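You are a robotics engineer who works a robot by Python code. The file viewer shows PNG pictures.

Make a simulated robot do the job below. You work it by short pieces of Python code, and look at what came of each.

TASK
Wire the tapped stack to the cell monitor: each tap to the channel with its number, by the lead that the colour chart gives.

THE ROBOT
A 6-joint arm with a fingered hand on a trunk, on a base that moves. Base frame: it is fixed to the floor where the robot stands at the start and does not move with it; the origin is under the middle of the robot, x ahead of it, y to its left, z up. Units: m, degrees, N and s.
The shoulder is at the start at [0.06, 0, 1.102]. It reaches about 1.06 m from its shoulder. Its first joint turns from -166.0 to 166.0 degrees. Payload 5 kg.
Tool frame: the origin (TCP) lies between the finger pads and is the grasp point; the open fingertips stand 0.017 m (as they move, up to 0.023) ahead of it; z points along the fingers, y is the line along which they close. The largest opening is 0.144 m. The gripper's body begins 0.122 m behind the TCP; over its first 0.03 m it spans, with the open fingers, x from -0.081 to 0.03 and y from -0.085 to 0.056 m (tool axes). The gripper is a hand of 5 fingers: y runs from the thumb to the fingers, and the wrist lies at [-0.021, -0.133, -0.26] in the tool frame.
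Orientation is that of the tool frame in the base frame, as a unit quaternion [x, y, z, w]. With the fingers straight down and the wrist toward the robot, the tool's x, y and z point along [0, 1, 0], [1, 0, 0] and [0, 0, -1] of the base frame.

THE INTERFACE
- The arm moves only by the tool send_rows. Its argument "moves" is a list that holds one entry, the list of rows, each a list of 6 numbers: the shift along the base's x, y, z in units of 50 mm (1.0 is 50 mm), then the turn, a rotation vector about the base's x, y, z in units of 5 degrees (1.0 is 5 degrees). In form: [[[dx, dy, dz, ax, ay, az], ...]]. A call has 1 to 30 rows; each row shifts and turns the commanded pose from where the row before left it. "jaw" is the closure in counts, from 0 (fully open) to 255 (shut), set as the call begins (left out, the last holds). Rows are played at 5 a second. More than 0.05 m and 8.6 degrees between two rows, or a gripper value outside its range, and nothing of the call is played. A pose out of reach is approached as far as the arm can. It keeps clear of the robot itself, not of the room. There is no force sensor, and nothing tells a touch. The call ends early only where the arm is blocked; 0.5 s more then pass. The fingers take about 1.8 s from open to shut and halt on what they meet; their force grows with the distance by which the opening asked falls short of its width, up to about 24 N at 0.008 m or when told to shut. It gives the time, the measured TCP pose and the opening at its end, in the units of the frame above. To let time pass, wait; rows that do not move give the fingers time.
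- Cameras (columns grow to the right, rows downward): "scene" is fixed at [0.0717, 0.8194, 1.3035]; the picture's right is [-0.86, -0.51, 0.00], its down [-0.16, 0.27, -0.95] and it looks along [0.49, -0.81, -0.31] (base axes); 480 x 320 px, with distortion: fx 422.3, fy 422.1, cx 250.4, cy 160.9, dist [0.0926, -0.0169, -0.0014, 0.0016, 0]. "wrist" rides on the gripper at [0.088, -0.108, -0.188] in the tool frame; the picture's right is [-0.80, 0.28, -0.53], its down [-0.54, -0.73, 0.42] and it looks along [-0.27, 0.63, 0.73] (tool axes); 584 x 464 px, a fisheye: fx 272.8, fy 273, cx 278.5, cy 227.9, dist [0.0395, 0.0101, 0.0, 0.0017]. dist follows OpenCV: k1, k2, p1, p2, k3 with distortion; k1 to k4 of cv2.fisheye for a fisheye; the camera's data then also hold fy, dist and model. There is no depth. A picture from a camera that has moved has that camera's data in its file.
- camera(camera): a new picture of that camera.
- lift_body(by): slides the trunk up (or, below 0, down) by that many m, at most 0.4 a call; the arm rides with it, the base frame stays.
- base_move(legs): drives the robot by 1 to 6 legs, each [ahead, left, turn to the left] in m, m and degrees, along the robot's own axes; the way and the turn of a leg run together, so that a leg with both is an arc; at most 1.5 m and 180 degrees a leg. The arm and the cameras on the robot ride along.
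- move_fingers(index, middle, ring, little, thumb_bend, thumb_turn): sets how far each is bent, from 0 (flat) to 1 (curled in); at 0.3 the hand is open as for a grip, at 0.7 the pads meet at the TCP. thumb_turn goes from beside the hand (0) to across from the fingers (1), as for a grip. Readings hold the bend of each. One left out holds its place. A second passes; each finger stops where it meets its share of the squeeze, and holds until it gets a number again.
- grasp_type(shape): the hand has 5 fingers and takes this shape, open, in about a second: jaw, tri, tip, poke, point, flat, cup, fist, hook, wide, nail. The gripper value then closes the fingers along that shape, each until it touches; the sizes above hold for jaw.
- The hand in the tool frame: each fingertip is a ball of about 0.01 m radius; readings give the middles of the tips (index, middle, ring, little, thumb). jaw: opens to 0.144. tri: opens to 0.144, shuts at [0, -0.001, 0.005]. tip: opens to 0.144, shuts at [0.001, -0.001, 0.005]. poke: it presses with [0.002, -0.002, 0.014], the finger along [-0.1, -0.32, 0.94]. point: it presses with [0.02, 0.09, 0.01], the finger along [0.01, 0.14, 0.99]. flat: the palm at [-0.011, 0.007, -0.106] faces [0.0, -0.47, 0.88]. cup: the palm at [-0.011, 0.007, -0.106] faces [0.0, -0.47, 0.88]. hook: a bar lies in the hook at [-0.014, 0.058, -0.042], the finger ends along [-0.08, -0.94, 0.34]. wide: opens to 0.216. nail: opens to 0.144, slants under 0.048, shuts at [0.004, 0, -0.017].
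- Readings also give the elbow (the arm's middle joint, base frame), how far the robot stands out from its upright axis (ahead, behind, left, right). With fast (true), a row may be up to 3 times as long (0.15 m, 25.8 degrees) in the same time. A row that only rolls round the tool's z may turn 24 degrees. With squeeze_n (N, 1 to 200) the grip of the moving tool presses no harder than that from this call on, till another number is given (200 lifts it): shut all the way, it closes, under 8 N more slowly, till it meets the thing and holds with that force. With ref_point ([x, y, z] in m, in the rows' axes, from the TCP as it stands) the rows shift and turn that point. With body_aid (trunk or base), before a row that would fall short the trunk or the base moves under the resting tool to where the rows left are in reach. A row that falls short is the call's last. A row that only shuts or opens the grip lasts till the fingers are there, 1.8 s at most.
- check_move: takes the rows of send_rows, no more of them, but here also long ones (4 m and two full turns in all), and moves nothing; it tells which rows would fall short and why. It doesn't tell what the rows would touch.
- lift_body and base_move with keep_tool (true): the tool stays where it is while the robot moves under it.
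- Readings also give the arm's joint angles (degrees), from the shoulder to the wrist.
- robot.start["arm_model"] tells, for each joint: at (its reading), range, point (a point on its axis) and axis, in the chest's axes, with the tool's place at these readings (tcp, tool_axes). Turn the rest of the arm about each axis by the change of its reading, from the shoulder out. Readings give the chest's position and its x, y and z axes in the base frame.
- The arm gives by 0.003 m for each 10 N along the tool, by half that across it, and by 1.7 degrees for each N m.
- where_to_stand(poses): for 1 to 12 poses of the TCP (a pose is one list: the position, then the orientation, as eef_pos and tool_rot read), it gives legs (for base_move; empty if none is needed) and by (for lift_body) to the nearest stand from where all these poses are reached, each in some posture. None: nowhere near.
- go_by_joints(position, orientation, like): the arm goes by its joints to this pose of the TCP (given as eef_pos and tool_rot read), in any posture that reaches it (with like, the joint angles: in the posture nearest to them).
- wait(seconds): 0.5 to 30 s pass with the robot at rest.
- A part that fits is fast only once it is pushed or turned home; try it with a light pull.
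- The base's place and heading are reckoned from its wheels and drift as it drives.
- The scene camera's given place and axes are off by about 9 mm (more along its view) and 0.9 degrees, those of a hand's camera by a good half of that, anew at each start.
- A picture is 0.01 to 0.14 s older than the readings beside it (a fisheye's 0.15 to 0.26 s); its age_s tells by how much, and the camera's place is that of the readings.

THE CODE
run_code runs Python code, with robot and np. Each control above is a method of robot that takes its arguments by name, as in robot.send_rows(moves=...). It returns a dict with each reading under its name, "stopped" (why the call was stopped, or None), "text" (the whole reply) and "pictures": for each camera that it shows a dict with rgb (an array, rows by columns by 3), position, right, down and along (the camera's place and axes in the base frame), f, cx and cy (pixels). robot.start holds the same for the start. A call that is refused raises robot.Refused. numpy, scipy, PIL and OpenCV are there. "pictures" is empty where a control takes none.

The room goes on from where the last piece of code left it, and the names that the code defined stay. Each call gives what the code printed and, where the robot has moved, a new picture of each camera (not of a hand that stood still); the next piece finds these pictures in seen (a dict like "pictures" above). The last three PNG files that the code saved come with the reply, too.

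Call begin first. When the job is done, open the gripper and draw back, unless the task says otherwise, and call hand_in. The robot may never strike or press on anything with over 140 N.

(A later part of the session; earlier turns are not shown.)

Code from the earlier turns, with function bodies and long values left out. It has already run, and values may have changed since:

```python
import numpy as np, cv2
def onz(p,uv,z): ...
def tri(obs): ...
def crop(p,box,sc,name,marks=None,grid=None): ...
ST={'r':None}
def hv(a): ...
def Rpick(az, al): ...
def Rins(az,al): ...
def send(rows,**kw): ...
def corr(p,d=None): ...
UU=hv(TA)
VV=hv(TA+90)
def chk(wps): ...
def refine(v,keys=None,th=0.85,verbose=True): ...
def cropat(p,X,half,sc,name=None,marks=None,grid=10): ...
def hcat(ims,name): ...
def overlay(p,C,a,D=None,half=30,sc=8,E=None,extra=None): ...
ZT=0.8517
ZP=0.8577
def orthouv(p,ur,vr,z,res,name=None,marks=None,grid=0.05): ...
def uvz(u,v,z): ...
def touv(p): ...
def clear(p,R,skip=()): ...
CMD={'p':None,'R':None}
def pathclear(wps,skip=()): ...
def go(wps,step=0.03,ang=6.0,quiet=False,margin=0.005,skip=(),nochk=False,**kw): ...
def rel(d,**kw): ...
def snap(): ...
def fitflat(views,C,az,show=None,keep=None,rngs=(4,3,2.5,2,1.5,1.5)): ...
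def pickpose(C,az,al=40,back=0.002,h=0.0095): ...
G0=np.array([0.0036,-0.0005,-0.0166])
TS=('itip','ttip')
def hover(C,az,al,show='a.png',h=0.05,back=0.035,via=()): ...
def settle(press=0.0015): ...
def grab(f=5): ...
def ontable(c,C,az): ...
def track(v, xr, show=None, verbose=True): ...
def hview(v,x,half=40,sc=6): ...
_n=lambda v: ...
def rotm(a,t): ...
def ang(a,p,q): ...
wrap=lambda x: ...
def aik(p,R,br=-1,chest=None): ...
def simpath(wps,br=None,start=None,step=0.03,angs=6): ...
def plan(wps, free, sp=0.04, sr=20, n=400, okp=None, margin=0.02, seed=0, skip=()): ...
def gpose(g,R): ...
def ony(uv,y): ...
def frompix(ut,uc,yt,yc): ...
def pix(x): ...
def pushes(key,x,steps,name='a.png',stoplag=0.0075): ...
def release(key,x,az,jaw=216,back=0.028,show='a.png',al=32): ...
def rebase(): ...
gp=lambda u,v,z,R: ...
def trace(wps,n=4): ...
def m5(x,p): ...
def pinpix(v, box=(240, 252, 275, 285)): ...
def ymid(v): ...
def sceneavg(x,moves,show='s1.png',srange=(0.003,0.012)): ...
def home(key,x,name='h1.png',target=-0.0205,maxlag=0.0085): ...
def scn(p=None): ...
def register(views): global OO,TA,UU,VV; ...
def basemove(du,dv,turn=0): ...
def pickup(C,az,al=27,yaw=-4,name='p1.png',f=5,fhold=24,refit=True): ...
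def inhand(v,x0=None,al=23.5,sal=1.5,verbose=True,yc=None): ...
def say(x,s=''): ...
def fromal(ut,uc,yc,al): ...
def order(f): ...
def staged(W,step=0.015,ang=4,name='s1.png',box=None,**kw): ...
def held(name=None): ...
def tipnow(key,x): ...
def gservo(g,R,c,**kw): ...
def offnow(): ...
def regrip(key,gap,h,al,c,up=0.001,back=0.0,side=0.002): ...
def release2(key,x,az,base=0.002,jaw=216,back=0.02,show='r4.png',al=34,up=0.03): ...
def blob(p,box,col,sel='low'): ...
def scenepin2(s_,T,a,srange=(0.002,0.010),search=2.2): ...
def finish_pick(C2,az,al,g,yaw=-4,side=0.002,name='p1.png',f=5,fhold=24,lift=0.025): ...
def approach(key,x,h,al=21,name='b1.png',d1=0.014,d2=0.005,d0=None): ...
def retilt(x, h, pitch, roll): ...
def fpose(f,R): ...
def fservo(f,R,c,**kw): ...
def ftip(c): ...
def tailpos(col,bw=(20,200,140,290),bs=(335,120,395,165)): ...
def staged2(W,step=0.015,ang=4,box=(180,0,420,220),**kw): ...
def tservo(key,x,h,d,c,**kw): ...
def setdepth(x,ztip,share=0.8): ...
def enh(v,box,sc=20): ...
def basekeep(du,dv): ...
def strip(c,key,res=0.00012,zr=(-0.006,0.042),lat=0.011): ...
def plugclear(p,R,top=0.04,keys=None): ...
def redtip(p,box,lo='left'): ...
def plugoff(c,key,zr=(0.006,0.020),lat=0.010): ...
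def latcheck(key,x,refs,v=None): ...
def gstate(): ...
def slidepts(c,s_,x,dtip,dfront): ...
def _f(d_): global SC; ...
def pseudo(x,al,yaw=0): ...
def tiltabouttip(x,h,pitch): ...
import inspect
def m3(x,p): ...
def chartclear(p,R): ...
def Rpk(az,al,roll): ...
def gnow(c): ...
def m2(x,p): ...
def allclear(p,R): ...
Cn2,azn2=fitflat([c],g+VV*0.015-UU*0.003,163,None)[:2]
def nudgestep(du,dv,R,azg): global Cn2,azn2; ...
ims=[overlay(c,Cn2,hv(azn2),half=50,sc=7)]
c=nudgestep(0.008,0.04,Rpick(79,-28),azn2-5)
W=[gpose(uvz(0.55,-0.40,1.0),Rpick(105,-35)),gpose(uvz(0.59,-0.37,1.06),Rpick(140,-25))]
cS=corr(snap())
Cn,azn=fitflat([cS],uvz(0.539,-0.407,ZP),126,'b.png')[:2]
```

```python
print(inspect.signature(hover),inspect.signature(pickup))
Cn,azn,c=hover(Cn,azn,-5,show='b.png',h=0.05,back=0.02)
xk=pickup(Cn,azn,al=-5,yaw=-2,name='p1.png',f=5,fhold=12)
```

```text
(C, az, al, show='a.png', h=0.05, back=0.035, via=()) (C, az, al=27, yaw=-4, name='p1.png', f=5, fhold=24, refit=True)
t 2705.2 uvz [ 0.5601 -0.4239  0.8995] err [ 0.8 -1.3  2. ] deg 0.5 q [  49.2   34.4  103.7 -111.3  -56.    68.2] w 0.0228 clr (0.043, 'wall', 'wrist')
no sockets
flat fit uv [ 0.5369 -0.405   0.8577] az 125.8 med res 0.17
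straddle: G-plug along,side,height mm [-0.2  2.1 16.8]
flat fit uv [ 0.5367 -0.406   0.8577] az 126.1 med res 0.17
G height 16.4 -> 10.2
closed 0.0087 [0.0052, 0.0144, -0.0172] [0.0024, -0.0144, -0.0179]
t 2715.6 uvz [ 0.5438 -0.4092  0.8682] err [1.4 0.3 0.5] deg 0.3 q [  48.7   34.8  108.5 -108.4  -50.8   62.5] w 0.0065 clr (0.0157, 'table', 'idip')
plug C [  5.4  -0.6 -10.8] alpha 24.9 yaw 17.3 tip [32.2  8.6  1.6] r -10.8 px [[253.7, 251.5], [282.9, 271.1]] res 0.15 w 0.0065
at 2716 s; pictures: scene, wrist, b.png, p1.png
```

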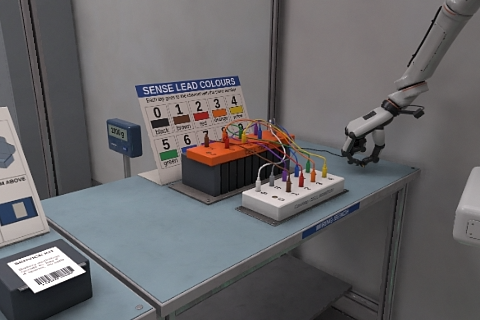

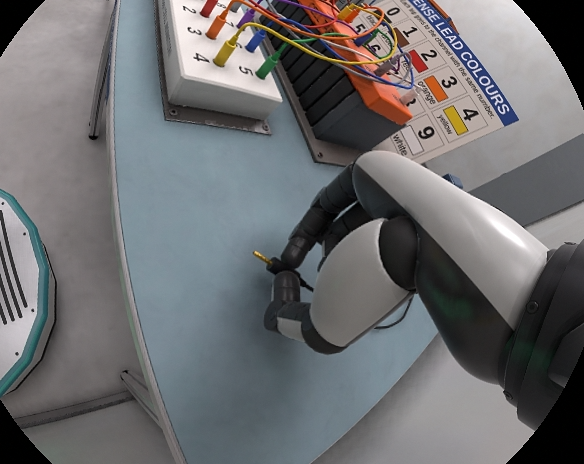

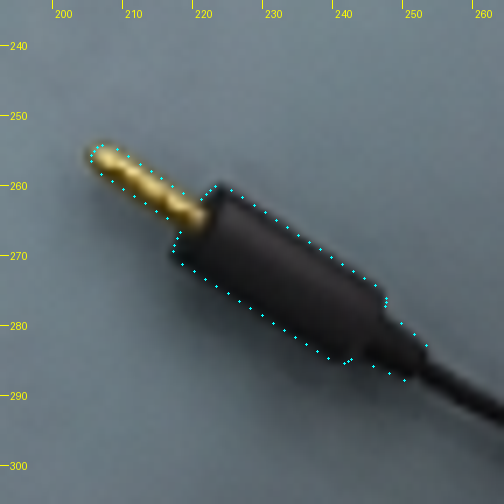

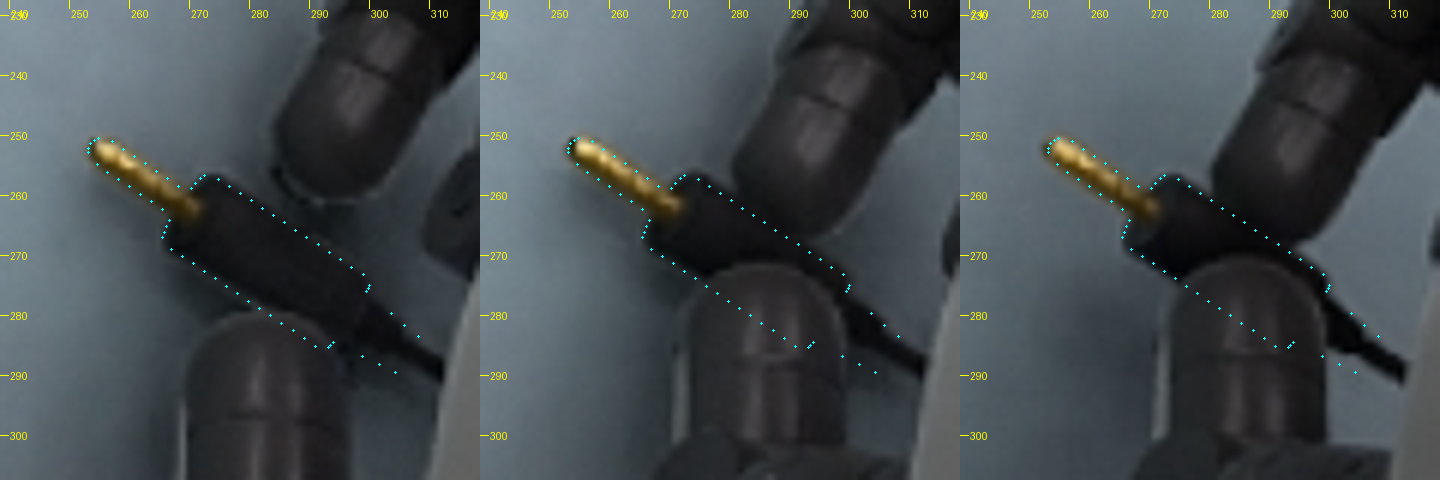

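```python
Rq=Rpick(135,-5); gQ=uvz(0.555,-0.335,ZT+0.0105)
c=corr(snap()); gservo(gQ+[0,0,0.012],Rq,c,step=0.008,ang=2,skip=TS,margin=0); held()
c=refine(snap(),verbose=False); gservo(gQ,Rq,c,step=0.004,skip=TS,margin=-0.005)
c=refine(snap(),verbose=False); g,tR=gnow(c); print(g[2]-ZT); ims=[cropat(c,g,45,6)]
send([[0]*6]*2,jaw=216); robot.wait(seconds=1.5)
c=refine(snap(),verbose=False); ims.append(cropat(c,g,45,6))
rel([0,0,0.025],step=0.008,skip=TS,margin=-0.005,quiet=True); robot.wait(seconds=1.5)
c=refine(snap(),verbose=False); ims.append(cropat(c,g,45,6))
Cn,azn=fitflat([c],gQ+hv(135)*0.002,135,'b.png')[:2]
hcat(ims,'a.png')
```

```text
t 2719.0 uvz [ 0.5607 -0.3359  0.8597] err [1.9 1.3 3.3] deg 0.3 q [  41.    36.2  108.1 -108.8  -52.2   60.4] w 0.0065 clr (0.017, 'table', 'idip')
t 2720.8 uvz [ 0.5599 -0.3385  0.8443] err [ 1.  -0.   1.2] deg 0.4 q [  41.2   37.9  107.9 -107.6  -51.1   57.9] w 0.0066 clr (0.0037, 'table', 'idip')
0.010313958611717133
flat fit uv [ 0.5552 -0.3345  0.8577] az 133.5 med res 0.20
at 2728 s; pictures: scene, wrist, b.png, a.png
```

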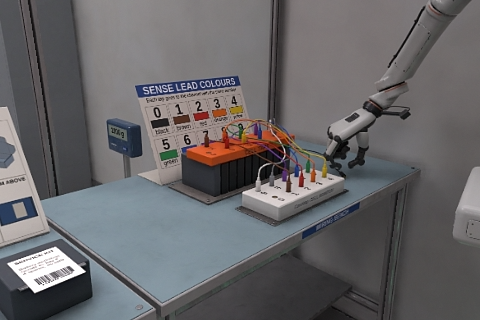

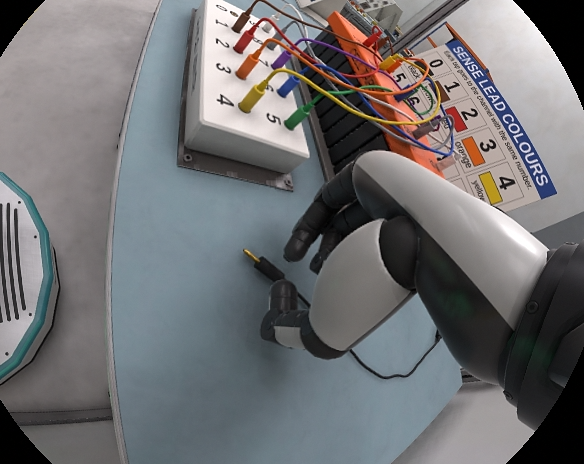

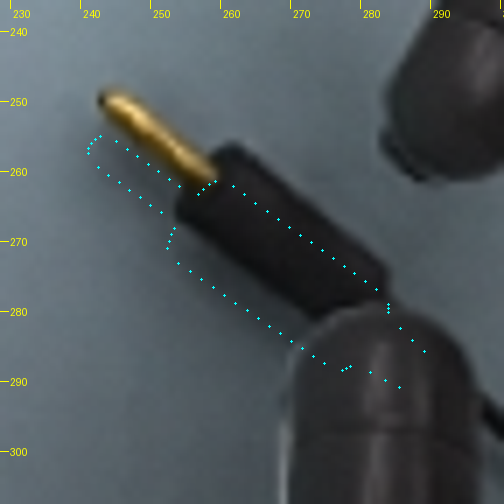

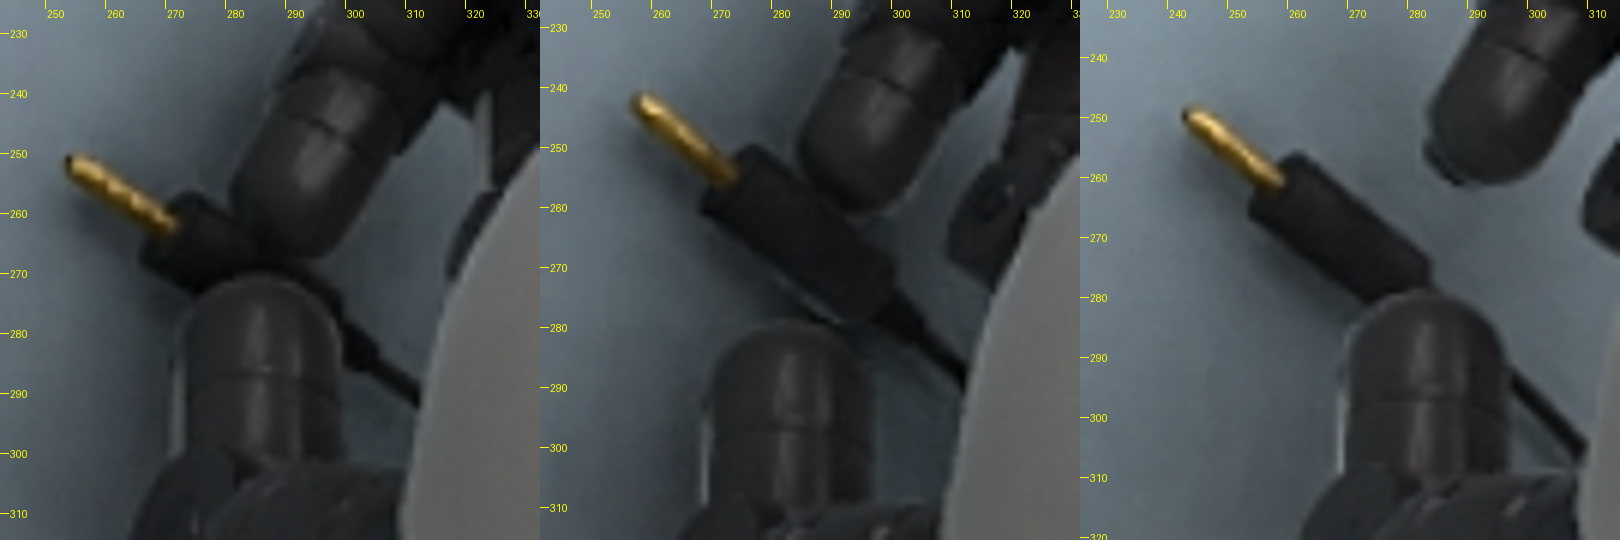

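```python
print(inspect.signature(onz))
def seed(c,tip,rear):
    T=onz(c,tip[0],tip[1],ZP) if len(inspect.signature(onz).parameters)==4 else onz(c,tip,ZP)
    Rr_=onz(c,rear[0],rear[1],ZP) if len(inspect.signature(onz).parameters)==4 else onz(c,rear,ZP)
    a=(T-Rr_)/np.linalg.norm(T-Rr_); return T-a*0.031,np.degrees(np.arctan2(a[1],a[0]))
C0,az0=seed(c,(243,249),(279,278.5))
Cn,azn=fitflat([c],C0,az0,'b.png')[:2]
for yaw in (-3,0,3):
    p,R=pickpose(Cn,azn+yaw,25); print(yaw,np.round(aik(p,R),0),clear(p,R,skip=TS)[:3])
```

```text
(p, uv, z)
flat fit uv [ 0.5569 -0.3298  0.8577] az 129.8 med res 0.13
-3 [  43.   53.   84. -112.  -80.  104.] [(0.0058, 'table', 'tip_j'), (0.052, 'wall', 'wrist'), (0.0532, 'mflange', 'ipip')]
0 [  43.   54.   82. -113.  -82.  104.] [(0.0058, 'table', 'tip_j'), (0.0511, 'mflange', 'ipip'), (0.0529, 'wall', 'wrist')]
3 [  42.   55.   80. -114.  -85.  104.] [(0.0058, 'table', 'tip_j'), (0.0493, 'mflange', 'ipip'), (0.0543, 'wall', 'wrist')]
at 2728 s; pictures: b.png
```

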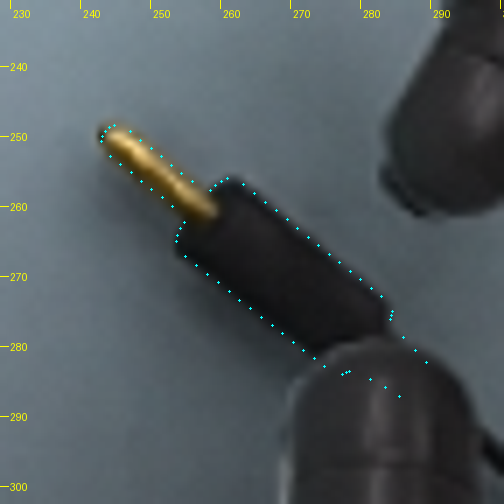

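```python
Cn,azn,c=hover(Cn,azn,26,show='b.png',h=0.045,back=0.02)
xk=pickup(Cn,azn,al=26,yaw=-1,name='p1.png',f=5,fhold=20)
```

```text
t 2730.7 uvz [ 0.5734 -0.3398  0.8942] err [ 1.9 -0.1  2. ] deg 0.1 q [  42.6   52.6   77.3 -111.9  -89.8  112.4] w 0.0219 clr (0.0253, 'table', 'itip')
no sockets
flat fit uv [ 0.5588 -0.3289  0.8577] az 130.1 med res 0.19
straddle: G-plug along,side,height mm [-1.8  1.9 17.6]
flat fit uv [ 0.5572 -0.3299  0.8577] az 130.0 med res 0.19
G height 17.8 -> 10.1
closed 0.0074 [0.0052, 0.0117, -0.0161] [0.0042, -0.0167, -0.0182]
t 2740.9 uvz [ 0.5576 -0.3262  0.8672] err [1.3 0.7 0.7] deg 0.2 q [  42.2   52.3   82.3 -112.7  -84.6  107.4] w 0.0037 clr (0.0148, 'table', 'rpip')
plug C [  3.5  -2.6 -10.6] alpha 23.5 yaw -5.6 tip [31.7 -5.7  1.7] r -10.6 px [[248.4, 265.0], [283.9, 274.3]] res 0.17 w 0.0037
at 2741 s; pictures: scene, wrist, b.png, p1.png
```

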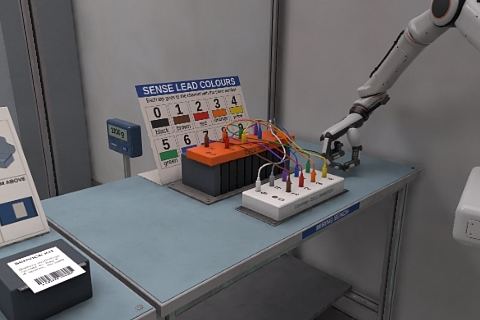

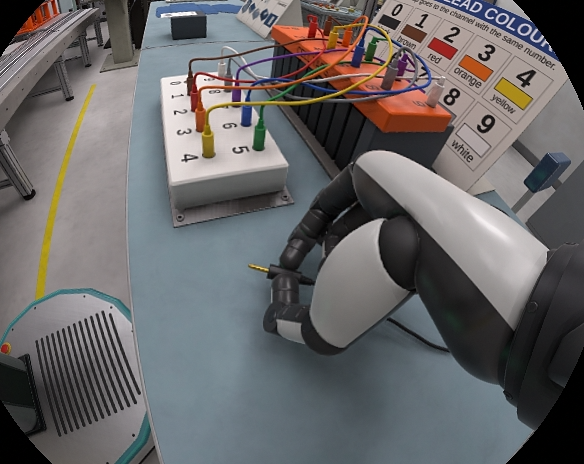

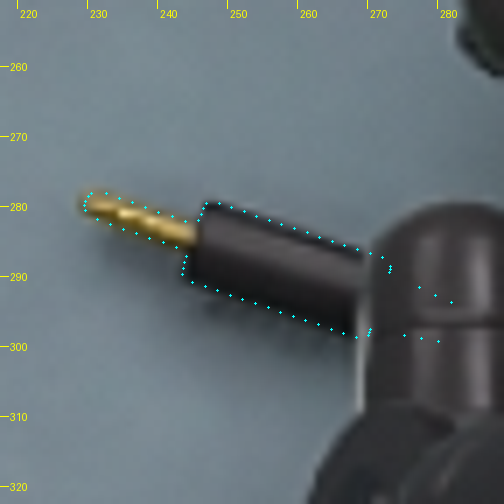

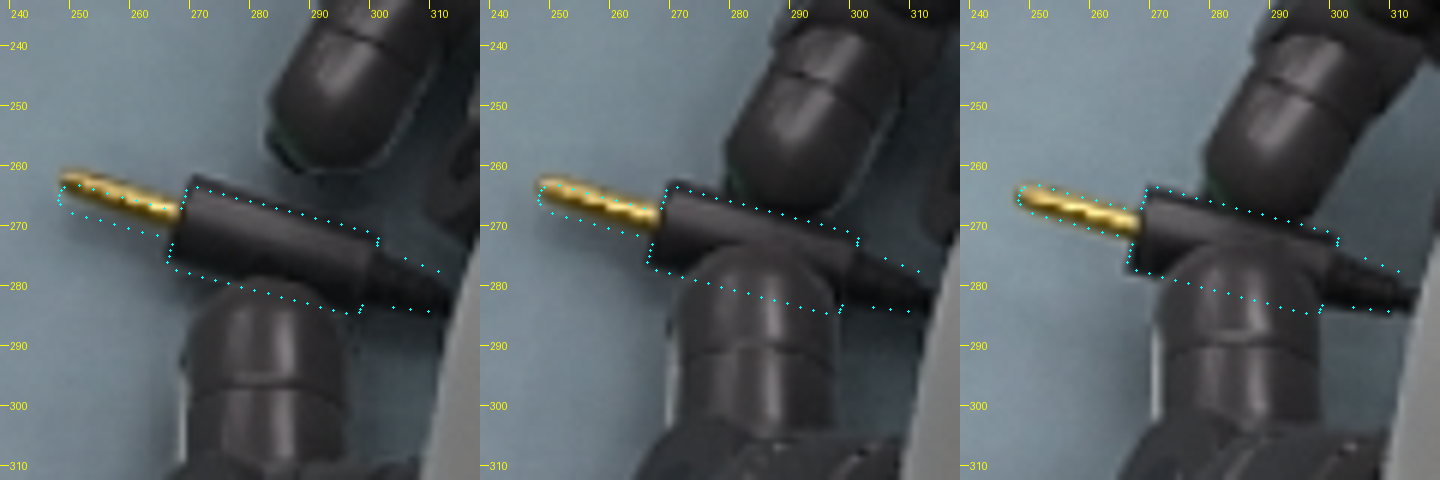

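```python
c=corr(snap()); g,tR=gnow(c); print(g[2]-ZT)
rel([0,0,-(g[2]-ZT-0.0105)],step=0.004,skip=TS,nochk=True,margin=-0.008,quiet=True)
send([[0]*6]*3,jaw=255,squeeze_n=2); print(ST['r']['gripper_width'])
rel([0,0,-0.0035],step=0.001,skip=TS,nochk=True,margin=-0.008,quiet=True)
v=snap(); c=corr(v); g,tR=gnow(c); print(g[2]-ZT,ST['r']['gripper_width']); ims=[hview(v,xk)]
send([[0]*6]*3,jaw=255,squeeze_n=20); print(ST['r']['gripper_width'])
rel([0,0,0.025],step=0.005,skip=TS,margin=-0.01); held()
v=snap(); ims.append(hview(v,xk)); xk=inhand(v,xk,al=24); hcat(ims,'a.png')
```

```text
0.03312754323626921
0.0052
0.009157399433278757 0.0066
0.0056
t 2748.6 uvz [ 0.5576 -0.3257  0.8676] err [1.5 1.2 2.2] deg 0.1 q [  42.2   52.4   82.3 -112.7  -84.5  107.3] w 0.0049 clr (0.0137, 'table', 'rpip')
plug C [  3.8  -2.3 -10.2] alpha 23.8 yaw -3.8 tip [32.1 -4.4  2.3] r -10.2 px [[248.2, 263.8], [283.4, 274.0]] res 0.18 w 0.0049
at 2749 s; pictures: scene, wrist, a.png
```

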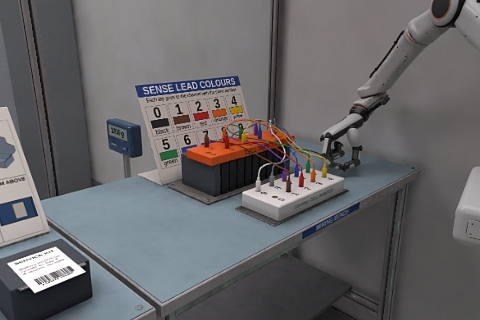

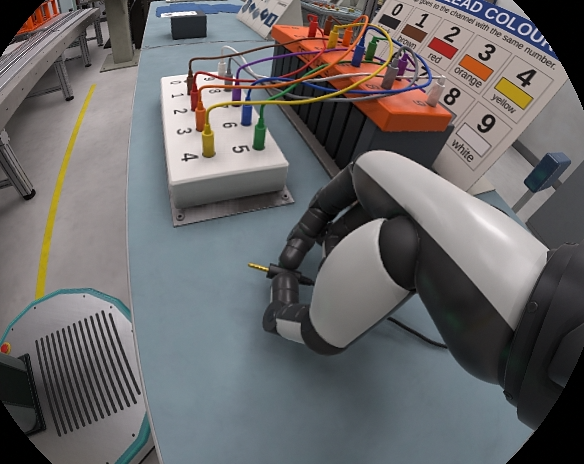

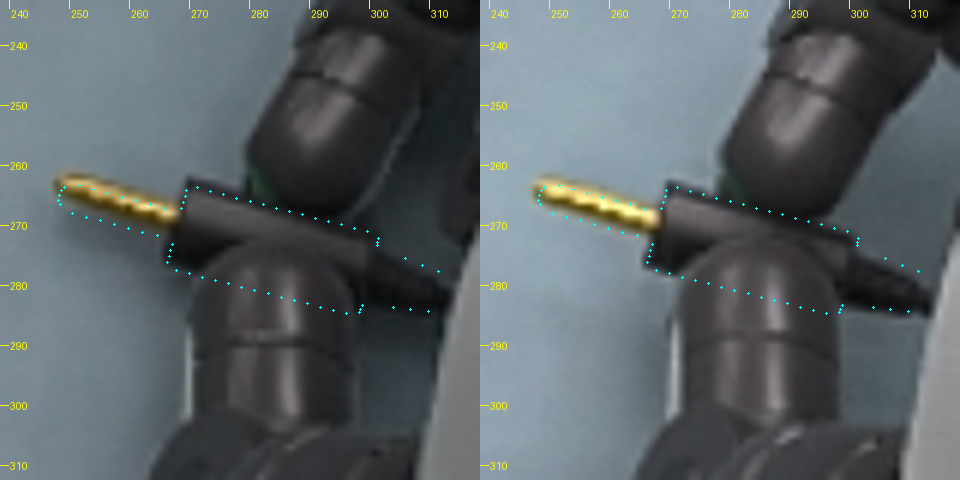

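```python
W=[gpose(uvz(0.58,-0.345,0.95),Rpick(137,10)),gpose(uvz(0.60,-0.365,1.03),Rpick(150,-20)),gpose(uvz(0.61,-0.38,1.12),Rins(-15,46)),gpose(uvz(0.58,-0.38,1.20),Rins(-15,46)),gpose(uvz(0.54,-0.38,1.275),Rins(-15,46))]
for p,R in W: print(np.round(aik(p,R),0),clear(p,R)[:2])
print(chk(W),pathclear(W,skip=TS))
ims=staged2(W,box=(270,0,470,200))
hcat(ims,'a.png')
v=snap(); xt=inhand(v,xk,al=23); hview(v,xt,half=45,sc=8).save('b.png')
```

```text
[  41.   41.   88. -116.  -79.   95.] [(0.072, 'wall', 'wrist'), (0.0803, 'cover', 'ipip')]
[  43.   24.  102. -111.  -67.   59.] [(0.0905, 'wall', 'wrist'), (0.115, 'cover', 'idip')]
[ 49.  17. 104. -96. -78.  31.] [(0.0572, 'wall', 'wrist'), (0.1807, 'cover', 'idip')]
[ 51.   9. 103. -96. -86.  42.] [(0.0572, 'wall', 'wrist'), (0.2588, 'cover', 'idip')]
[ 54.   2. 101. -95. -96.  52.] [(0.0572, 'wall', 'wrist'), (0.34, 'cover', 'itip')]
every row is in reach (0.0437, 'table', 'tip_j')
w 0.0045 w 0.0045 w 0.0044 w 0.0042 w 0.0042 plug C [ 3.7 -2.3 -9.4] alpha 22.9 yaw 0.3 tip [32.2 -2.1  2.7] r -9.8 px [[248.9, 261.8], [283.0, 274.3]] res 0.26 w 0.0042
at 2763 s; pictures: scene, wrist, a.png, b.png
```

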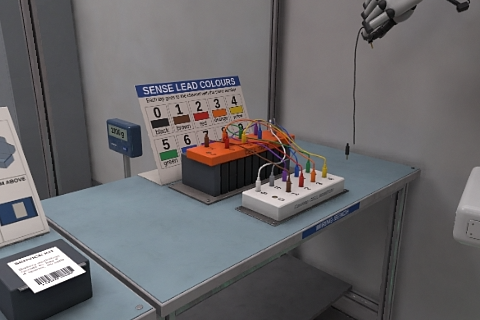

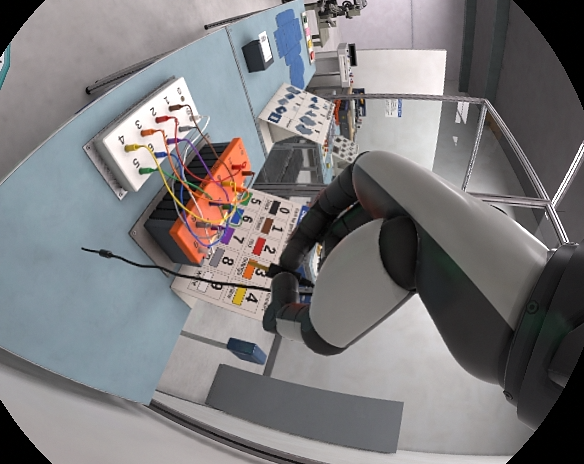

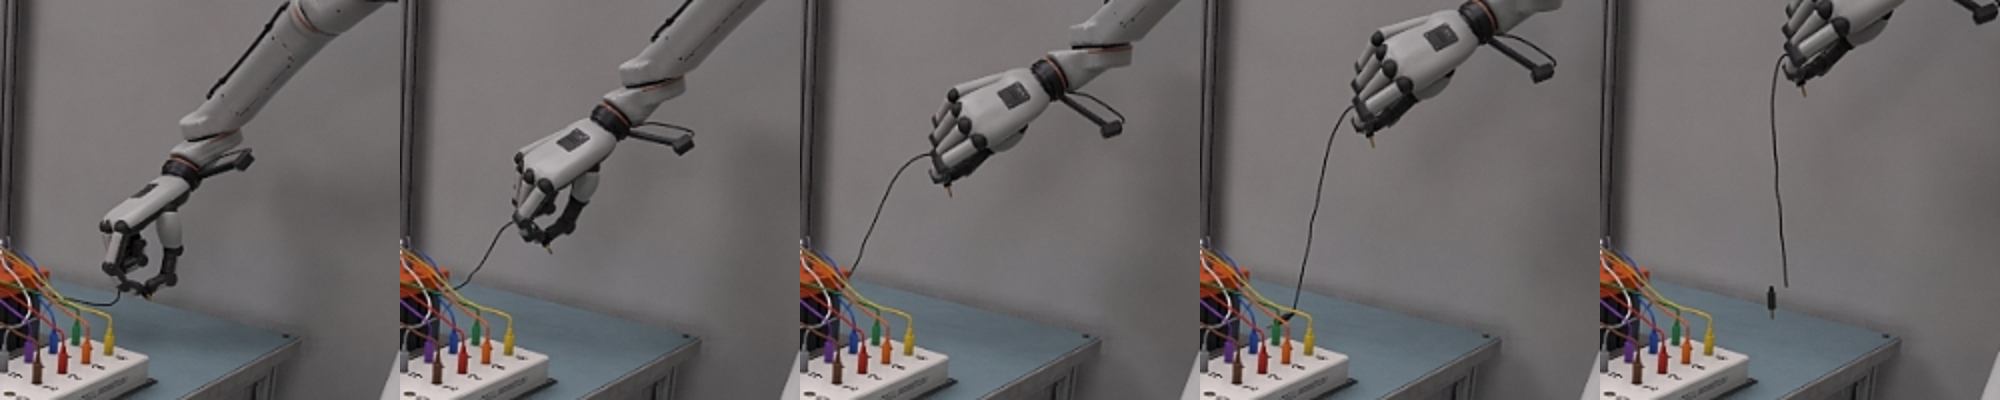

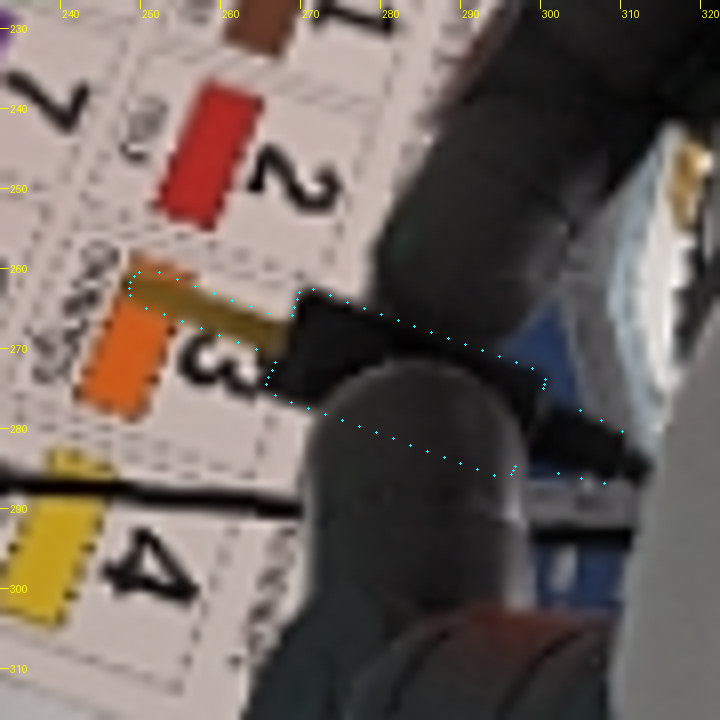

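```python
ims=[]
for i in range(3):
    robot.wait(seconds=5)
    s_=scn(); ims.append(crop(s_,(325,110,385,180),7,None))
v=snap(); ims.append(crop(v,(60,210,160,290),6,None))
hcat(ims,'a.png')
```

```text
at 2785 s; pictures: scene, wrist, a.png
```

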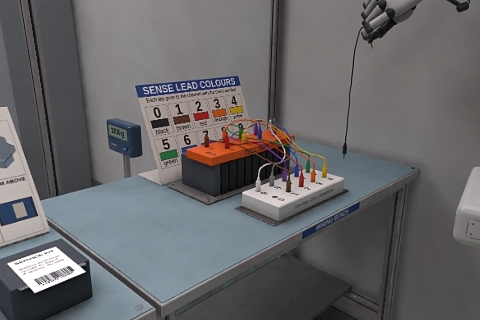

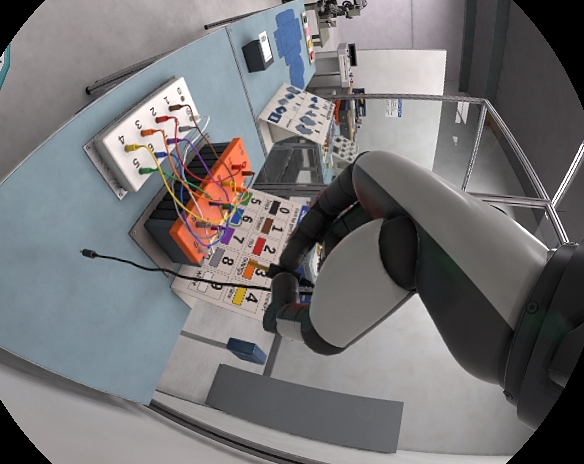

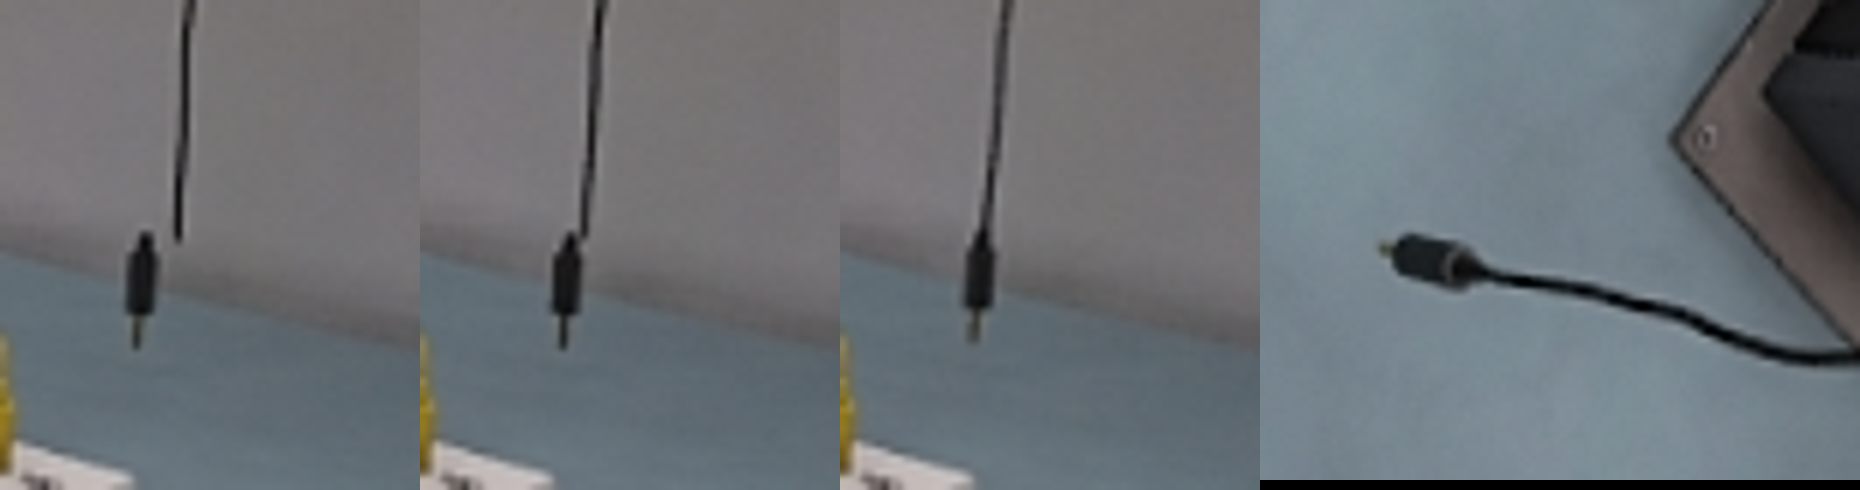

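```python
Tt,res=tri([(corr(v),(81.0,251.3)),(s_,(344.2,158.6))]); print(np.round(touv(Tt),3),res)
Rc=Rins(-12,44)
W=[gpose(uvz(0.52,-0.36,1.39),Rc),gpose(uvz(0.49,-0.22,1.405),Rc)]
for p,R in W: print(np.round(aik(p,R),0),clear(p,R)[:2])
print(chk(W))
ims=staged2(W,step=0.012,box=(230,0,430,220))
hcat(ims,'a.png')
```

```text
[ 0.589 -0.381  0.892] [array([-1. , -0.4]), array([-0.5, -0.3])]
[  55.   -2.   90.  -88. -110.   68.] [(0.0691, 'wall', 'wrist'), (0.4448, 'cover', 'itip')]
[ 40. -18. 103. -96. -96.  72.] [(0.2091, 'wall', 'wrist'), (0.4623, 'cover', 'itip')]
every row is in reach
w 0.0035 w 0.0035
at 2792 s; pictures: scene, wrist, a.png
```

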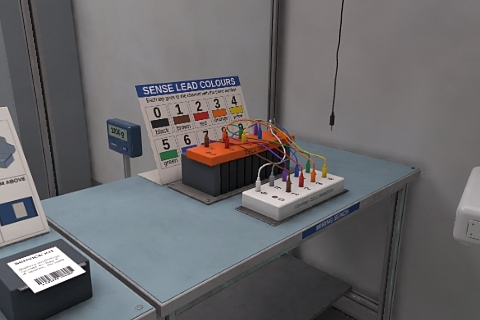

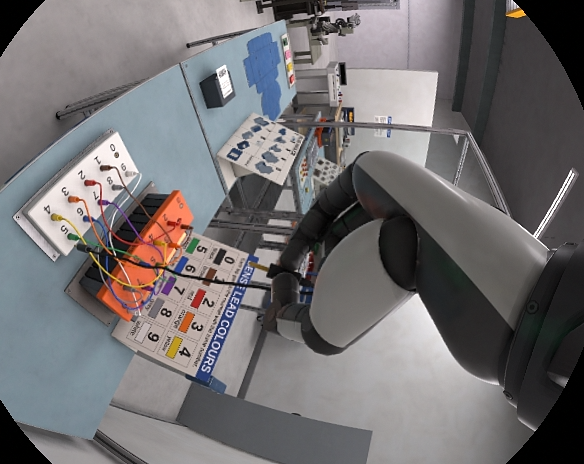

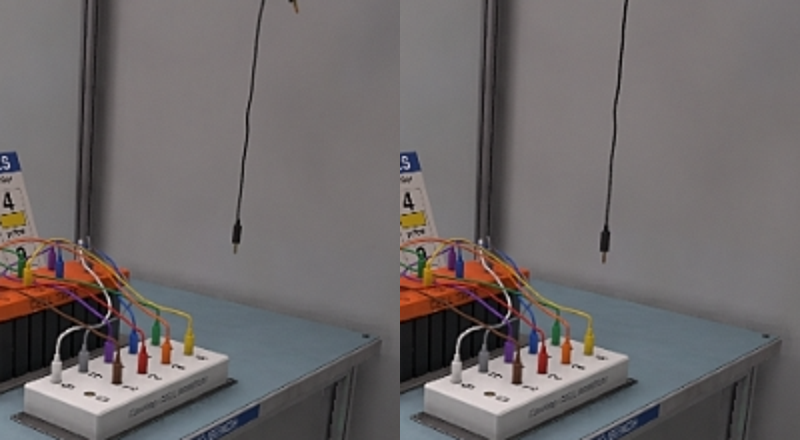

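```python
basekeep(-0.095,0.08); held()
W=[gpose(uvz(0.48,-0.05,1.405),Rc),gpose(uvz(0.47,0.12,1.40),Rc),gpose(uvz(0.455,0.235,1.36),Rins(-10,44)),gpose(uvz(0.445,0.235,1.262),Rins(-10,44))]
for p,R in W: print(np.round(aik(p,R),0),clear(p,R)[:2])
print(chk(W))
```

```text
[-0.1435, -0.1051, -0.3] None base uv [-0.1158 -0.1352  0.    ]
[  22.  -10.   96. -108.  -77.   75.] [(0.3791, 'wall', 'wrist'), (0.4667, 'cover', 'itip')]
[  -3.  -10.   96. -129.  -55.   90.] [(0.4131, 'wall', 'fore'), (0.4678, 'cover', 'itip')]
[ -18.   -5.   97. -143.  -41.   98.] [(0.4249, 'wall', 'fore'), (0.4488, 'chartL', 'idip')]
[ -19.   -5.  111. -134.  -27.   81.] [(0.3787, 'monitor', 'tip_j'), (0.3796, 'cover', 'tip_j')]
every row is in reach
at 2796 s; pictures: scene, wrist
```

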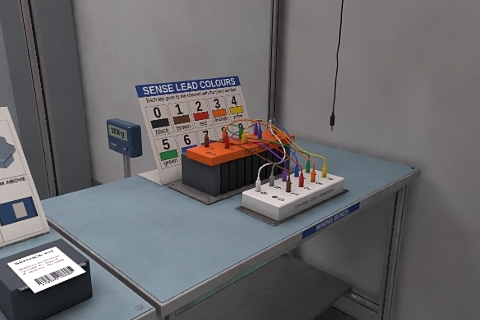

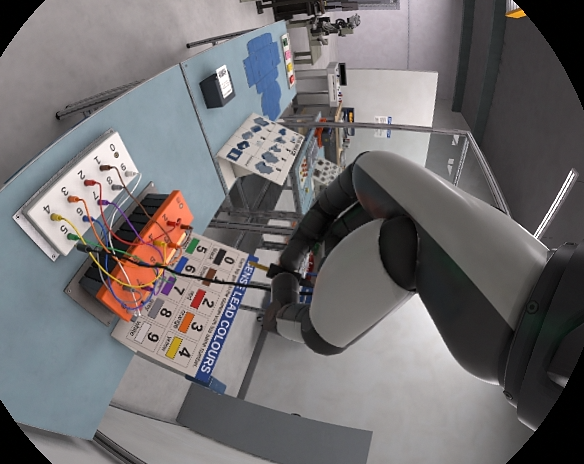

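```python
W=[gpose(uvz(0.48,-0.05,1.405),Rc),gpose(uvz(0.47,0.12,1.40),Rc),gpose(uvz(0.455,0.27,1.36),Rins(-10,44)),gpose(uvz(0.445,0.275,1.262),Rins(-10,44))]
print([np.round(aik(p,R),0) for p,R in W[2:]],chk(W))
ims=staged2(W,step=0.012,box=(180,0,420,260))
robot.wait(seconds=20)
v=snap(); s_=scn(); hcat(ims,'a.png')
```

```text
[array([ -22.,   -1.,   94., -148.,  -40.,  104.]), array([ -23.,   -1.,  107., -142.,  -25.,   89.])] every row is in reach
w 0.0036 w 0.0036 w 0.0036 w 0.0036
at 2834 s; pictures: scene, wrist, a.png
```

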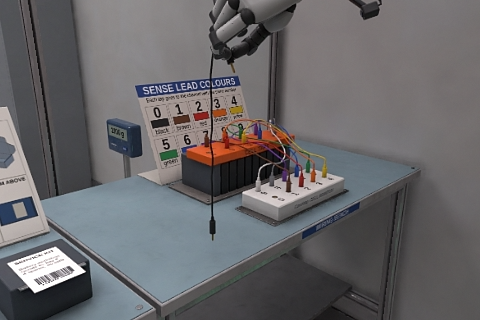

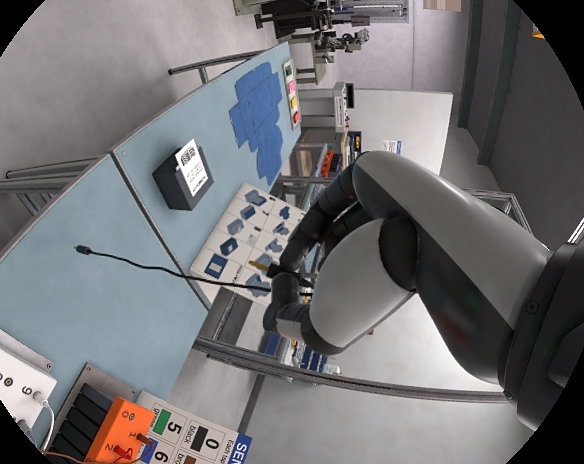

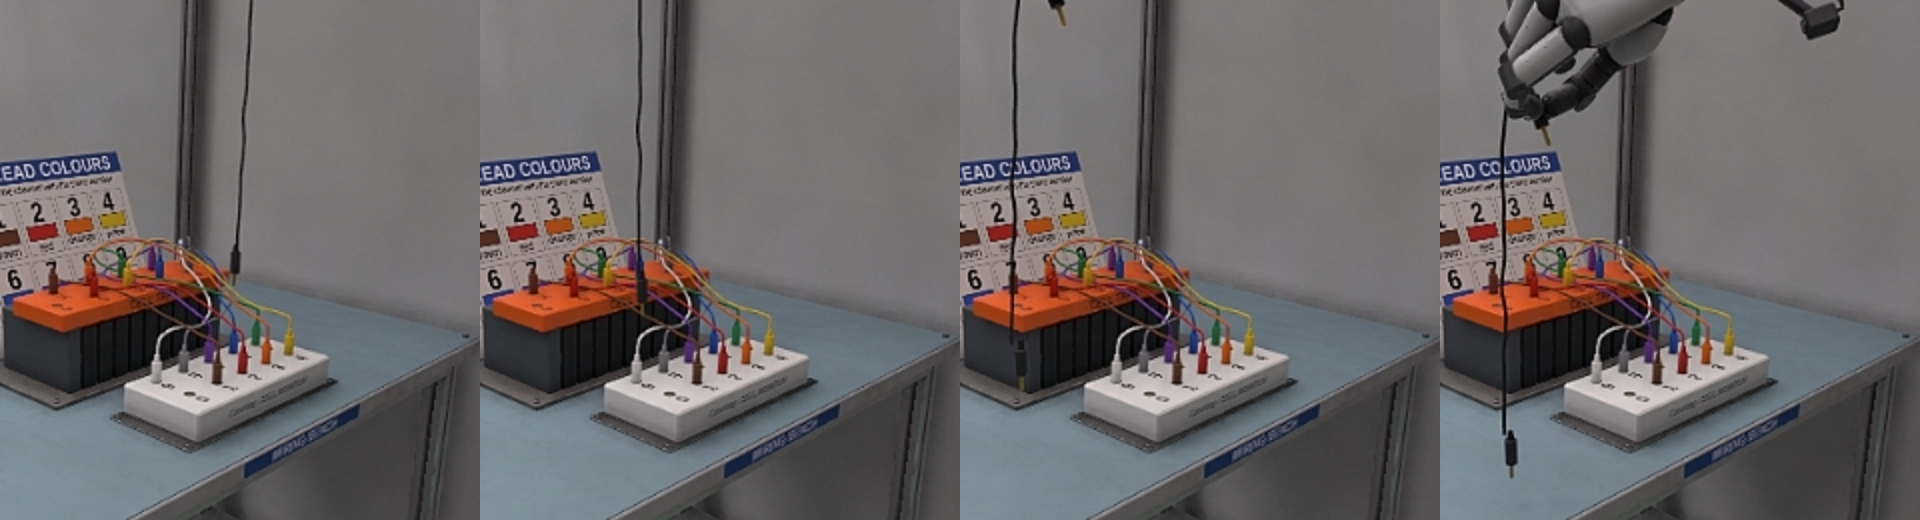

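```python
hcat([crop(v,(60,230,110,270),12,None),crop(s_,(193,210,233,250),12,None)],'a.png')
Tt,res=tri([(corr(v),(74.0,247.5)),(s_,(213.0,240.0))]); print(np.round(touv(Tt),3),res)
```

```text
[0.491 0.277 0.876] [array([-0.4, -0.1]), array([-0.2, -0.2])]
at 2834 s; pictures: a.png
```

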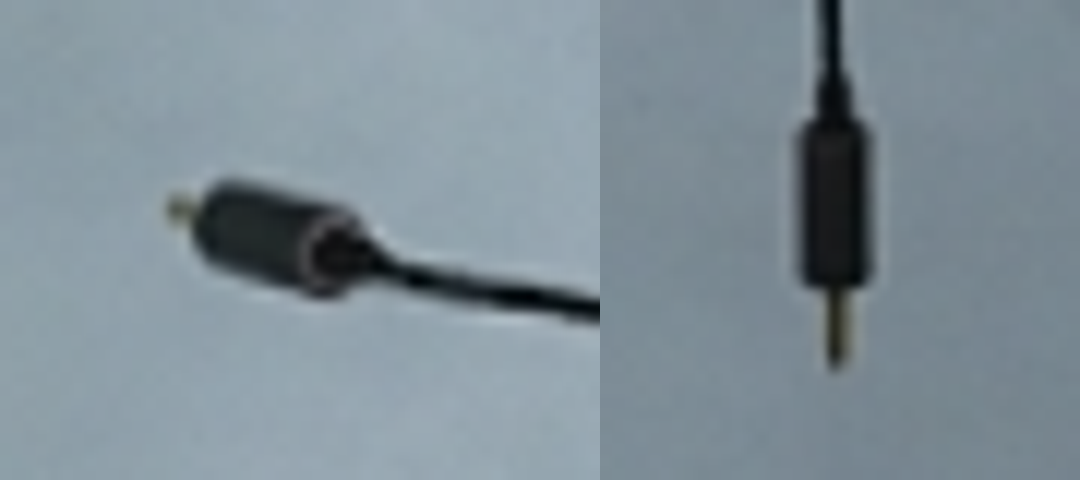

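```python
ims=[]
for dv in (np.array([0,0,-0.025]),UU*0.035+[0,0,-0.02],UU*0.03+[0,0,-0.045]):
    rel(dv,step=0.005,skip=TS,quiet=True); held(); ims.append(crop(scn(),(150,40,330,270),2.5,None) if False else crop(scn(),(150,40,330,270),2,None))
g=CMD['p']+CMD['R']@G0; print(np.round(touv(g),3))
W=[gpose(uvz(0.555,0.18,1.10),Rins(-10,36)),gpose(uvz(0.54,0.09,1.04),Rins(-18,34))]
for p,R in W: print(np.round(aik(p,R),0),clear(p,R)[:2],plugclear(p,R,top=0.07))
hcat(ims,'a.png')
```

```text
[0.51  0.275 1.172]
[ -7.  15. 116. -60. -29.  -7.] [(0.1808, 'cover', 'tip_j'), (0.1982, 'stack', 'tip_j')] [(0.1513, 'M9', 12), (0.183, 'M1', 12)]
[ -1.  15. 127. -34. -37. -31.] [(0.1358, 'monitor', 'ttip'), (0.1533, 'cover', 'itip')] [(0.0781, 'M1', 12), (0.0781, 'M9', 1)]
at 2841 s; pictures: scene, wrist, a.png
```

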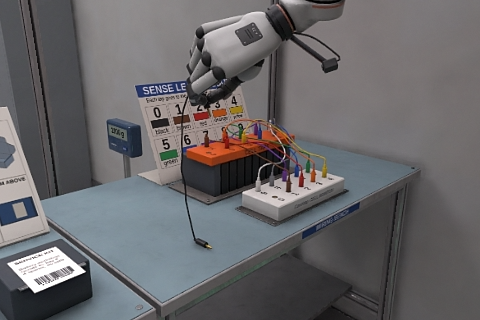

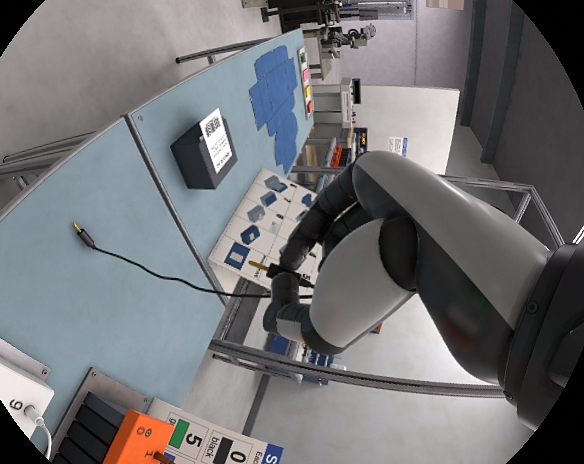

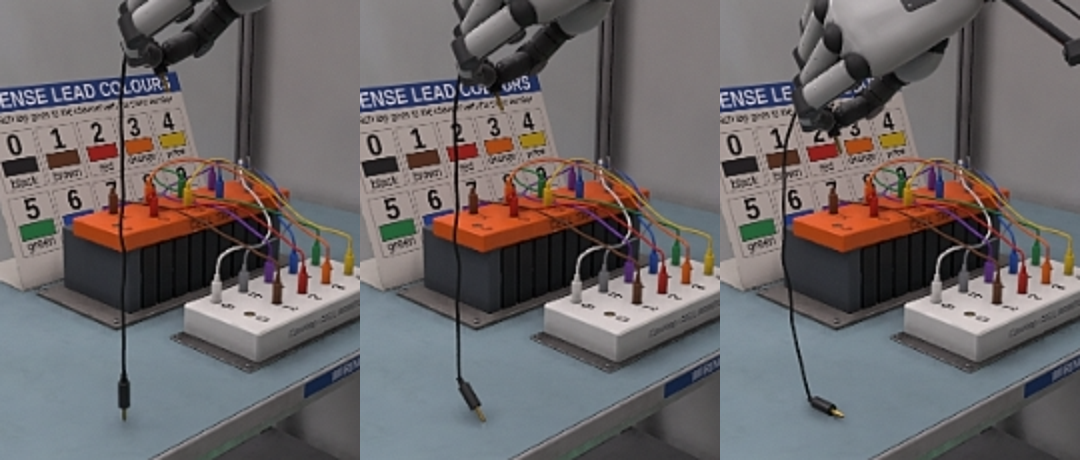

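```python
W=[gpose(uvz(0.555,0.19,1.10),Rins(-10,36)),gpose(uvz(0.54,0.10,1.04),Rins(-18,34)),gpose(uvz(0.523,0.048,0.985),Rins(-36,30))]
for p,R in W: print(np.round(aik(p,R),0),clear(p,R)[:2],plugclear(p,R,top=0.06))
print(chk(W))
ims=staged2(W,step=0.01,box=(150,40,360,270)); hcat(ims,'a.png')
v=snap(); xt=inhand(v,xk,al=22); hview(v,xt,half=45,sc=8).save('b.png')
```

```text
[ -8.  15. 115. -59. -28.  -7.] [(0.1818, 'cover', 'tip_j'), (0.2001, 'stack', 'tip_j')] [(0.1648, 'M9', 12), (0.197, 'M1', 12)]
[ -2.  16. 127. -32. -36. -32.] [(0.1358, 'monitor', 'ttip'), (0.1536, 'cover', 'itip')] [(0.0888, 'M9', 12), (0.092, 'M1', 12)]
[ -7.  21. 135.  15. -49. -59.] [(0.0784, 'monitor', 'itip'), (0.1184, 'mflange', 'itip')] [(0.0316, 'M1', 12), (0.0502, 'M9', 0)]
every row is in reach
w 0.0036 w 0.0042 w 0.0035 plug C [ 3.2 -2.3 -9.3] alpha 22.1 yaw 1.0 tip [31.9 -1.8  2.4] r -10.0 px [[249.4, 261.5], [283.3, 274.6]] res 0.16 w 0.0035
at 2851 s; pictures: scene, wrist, a.png, b.png
```

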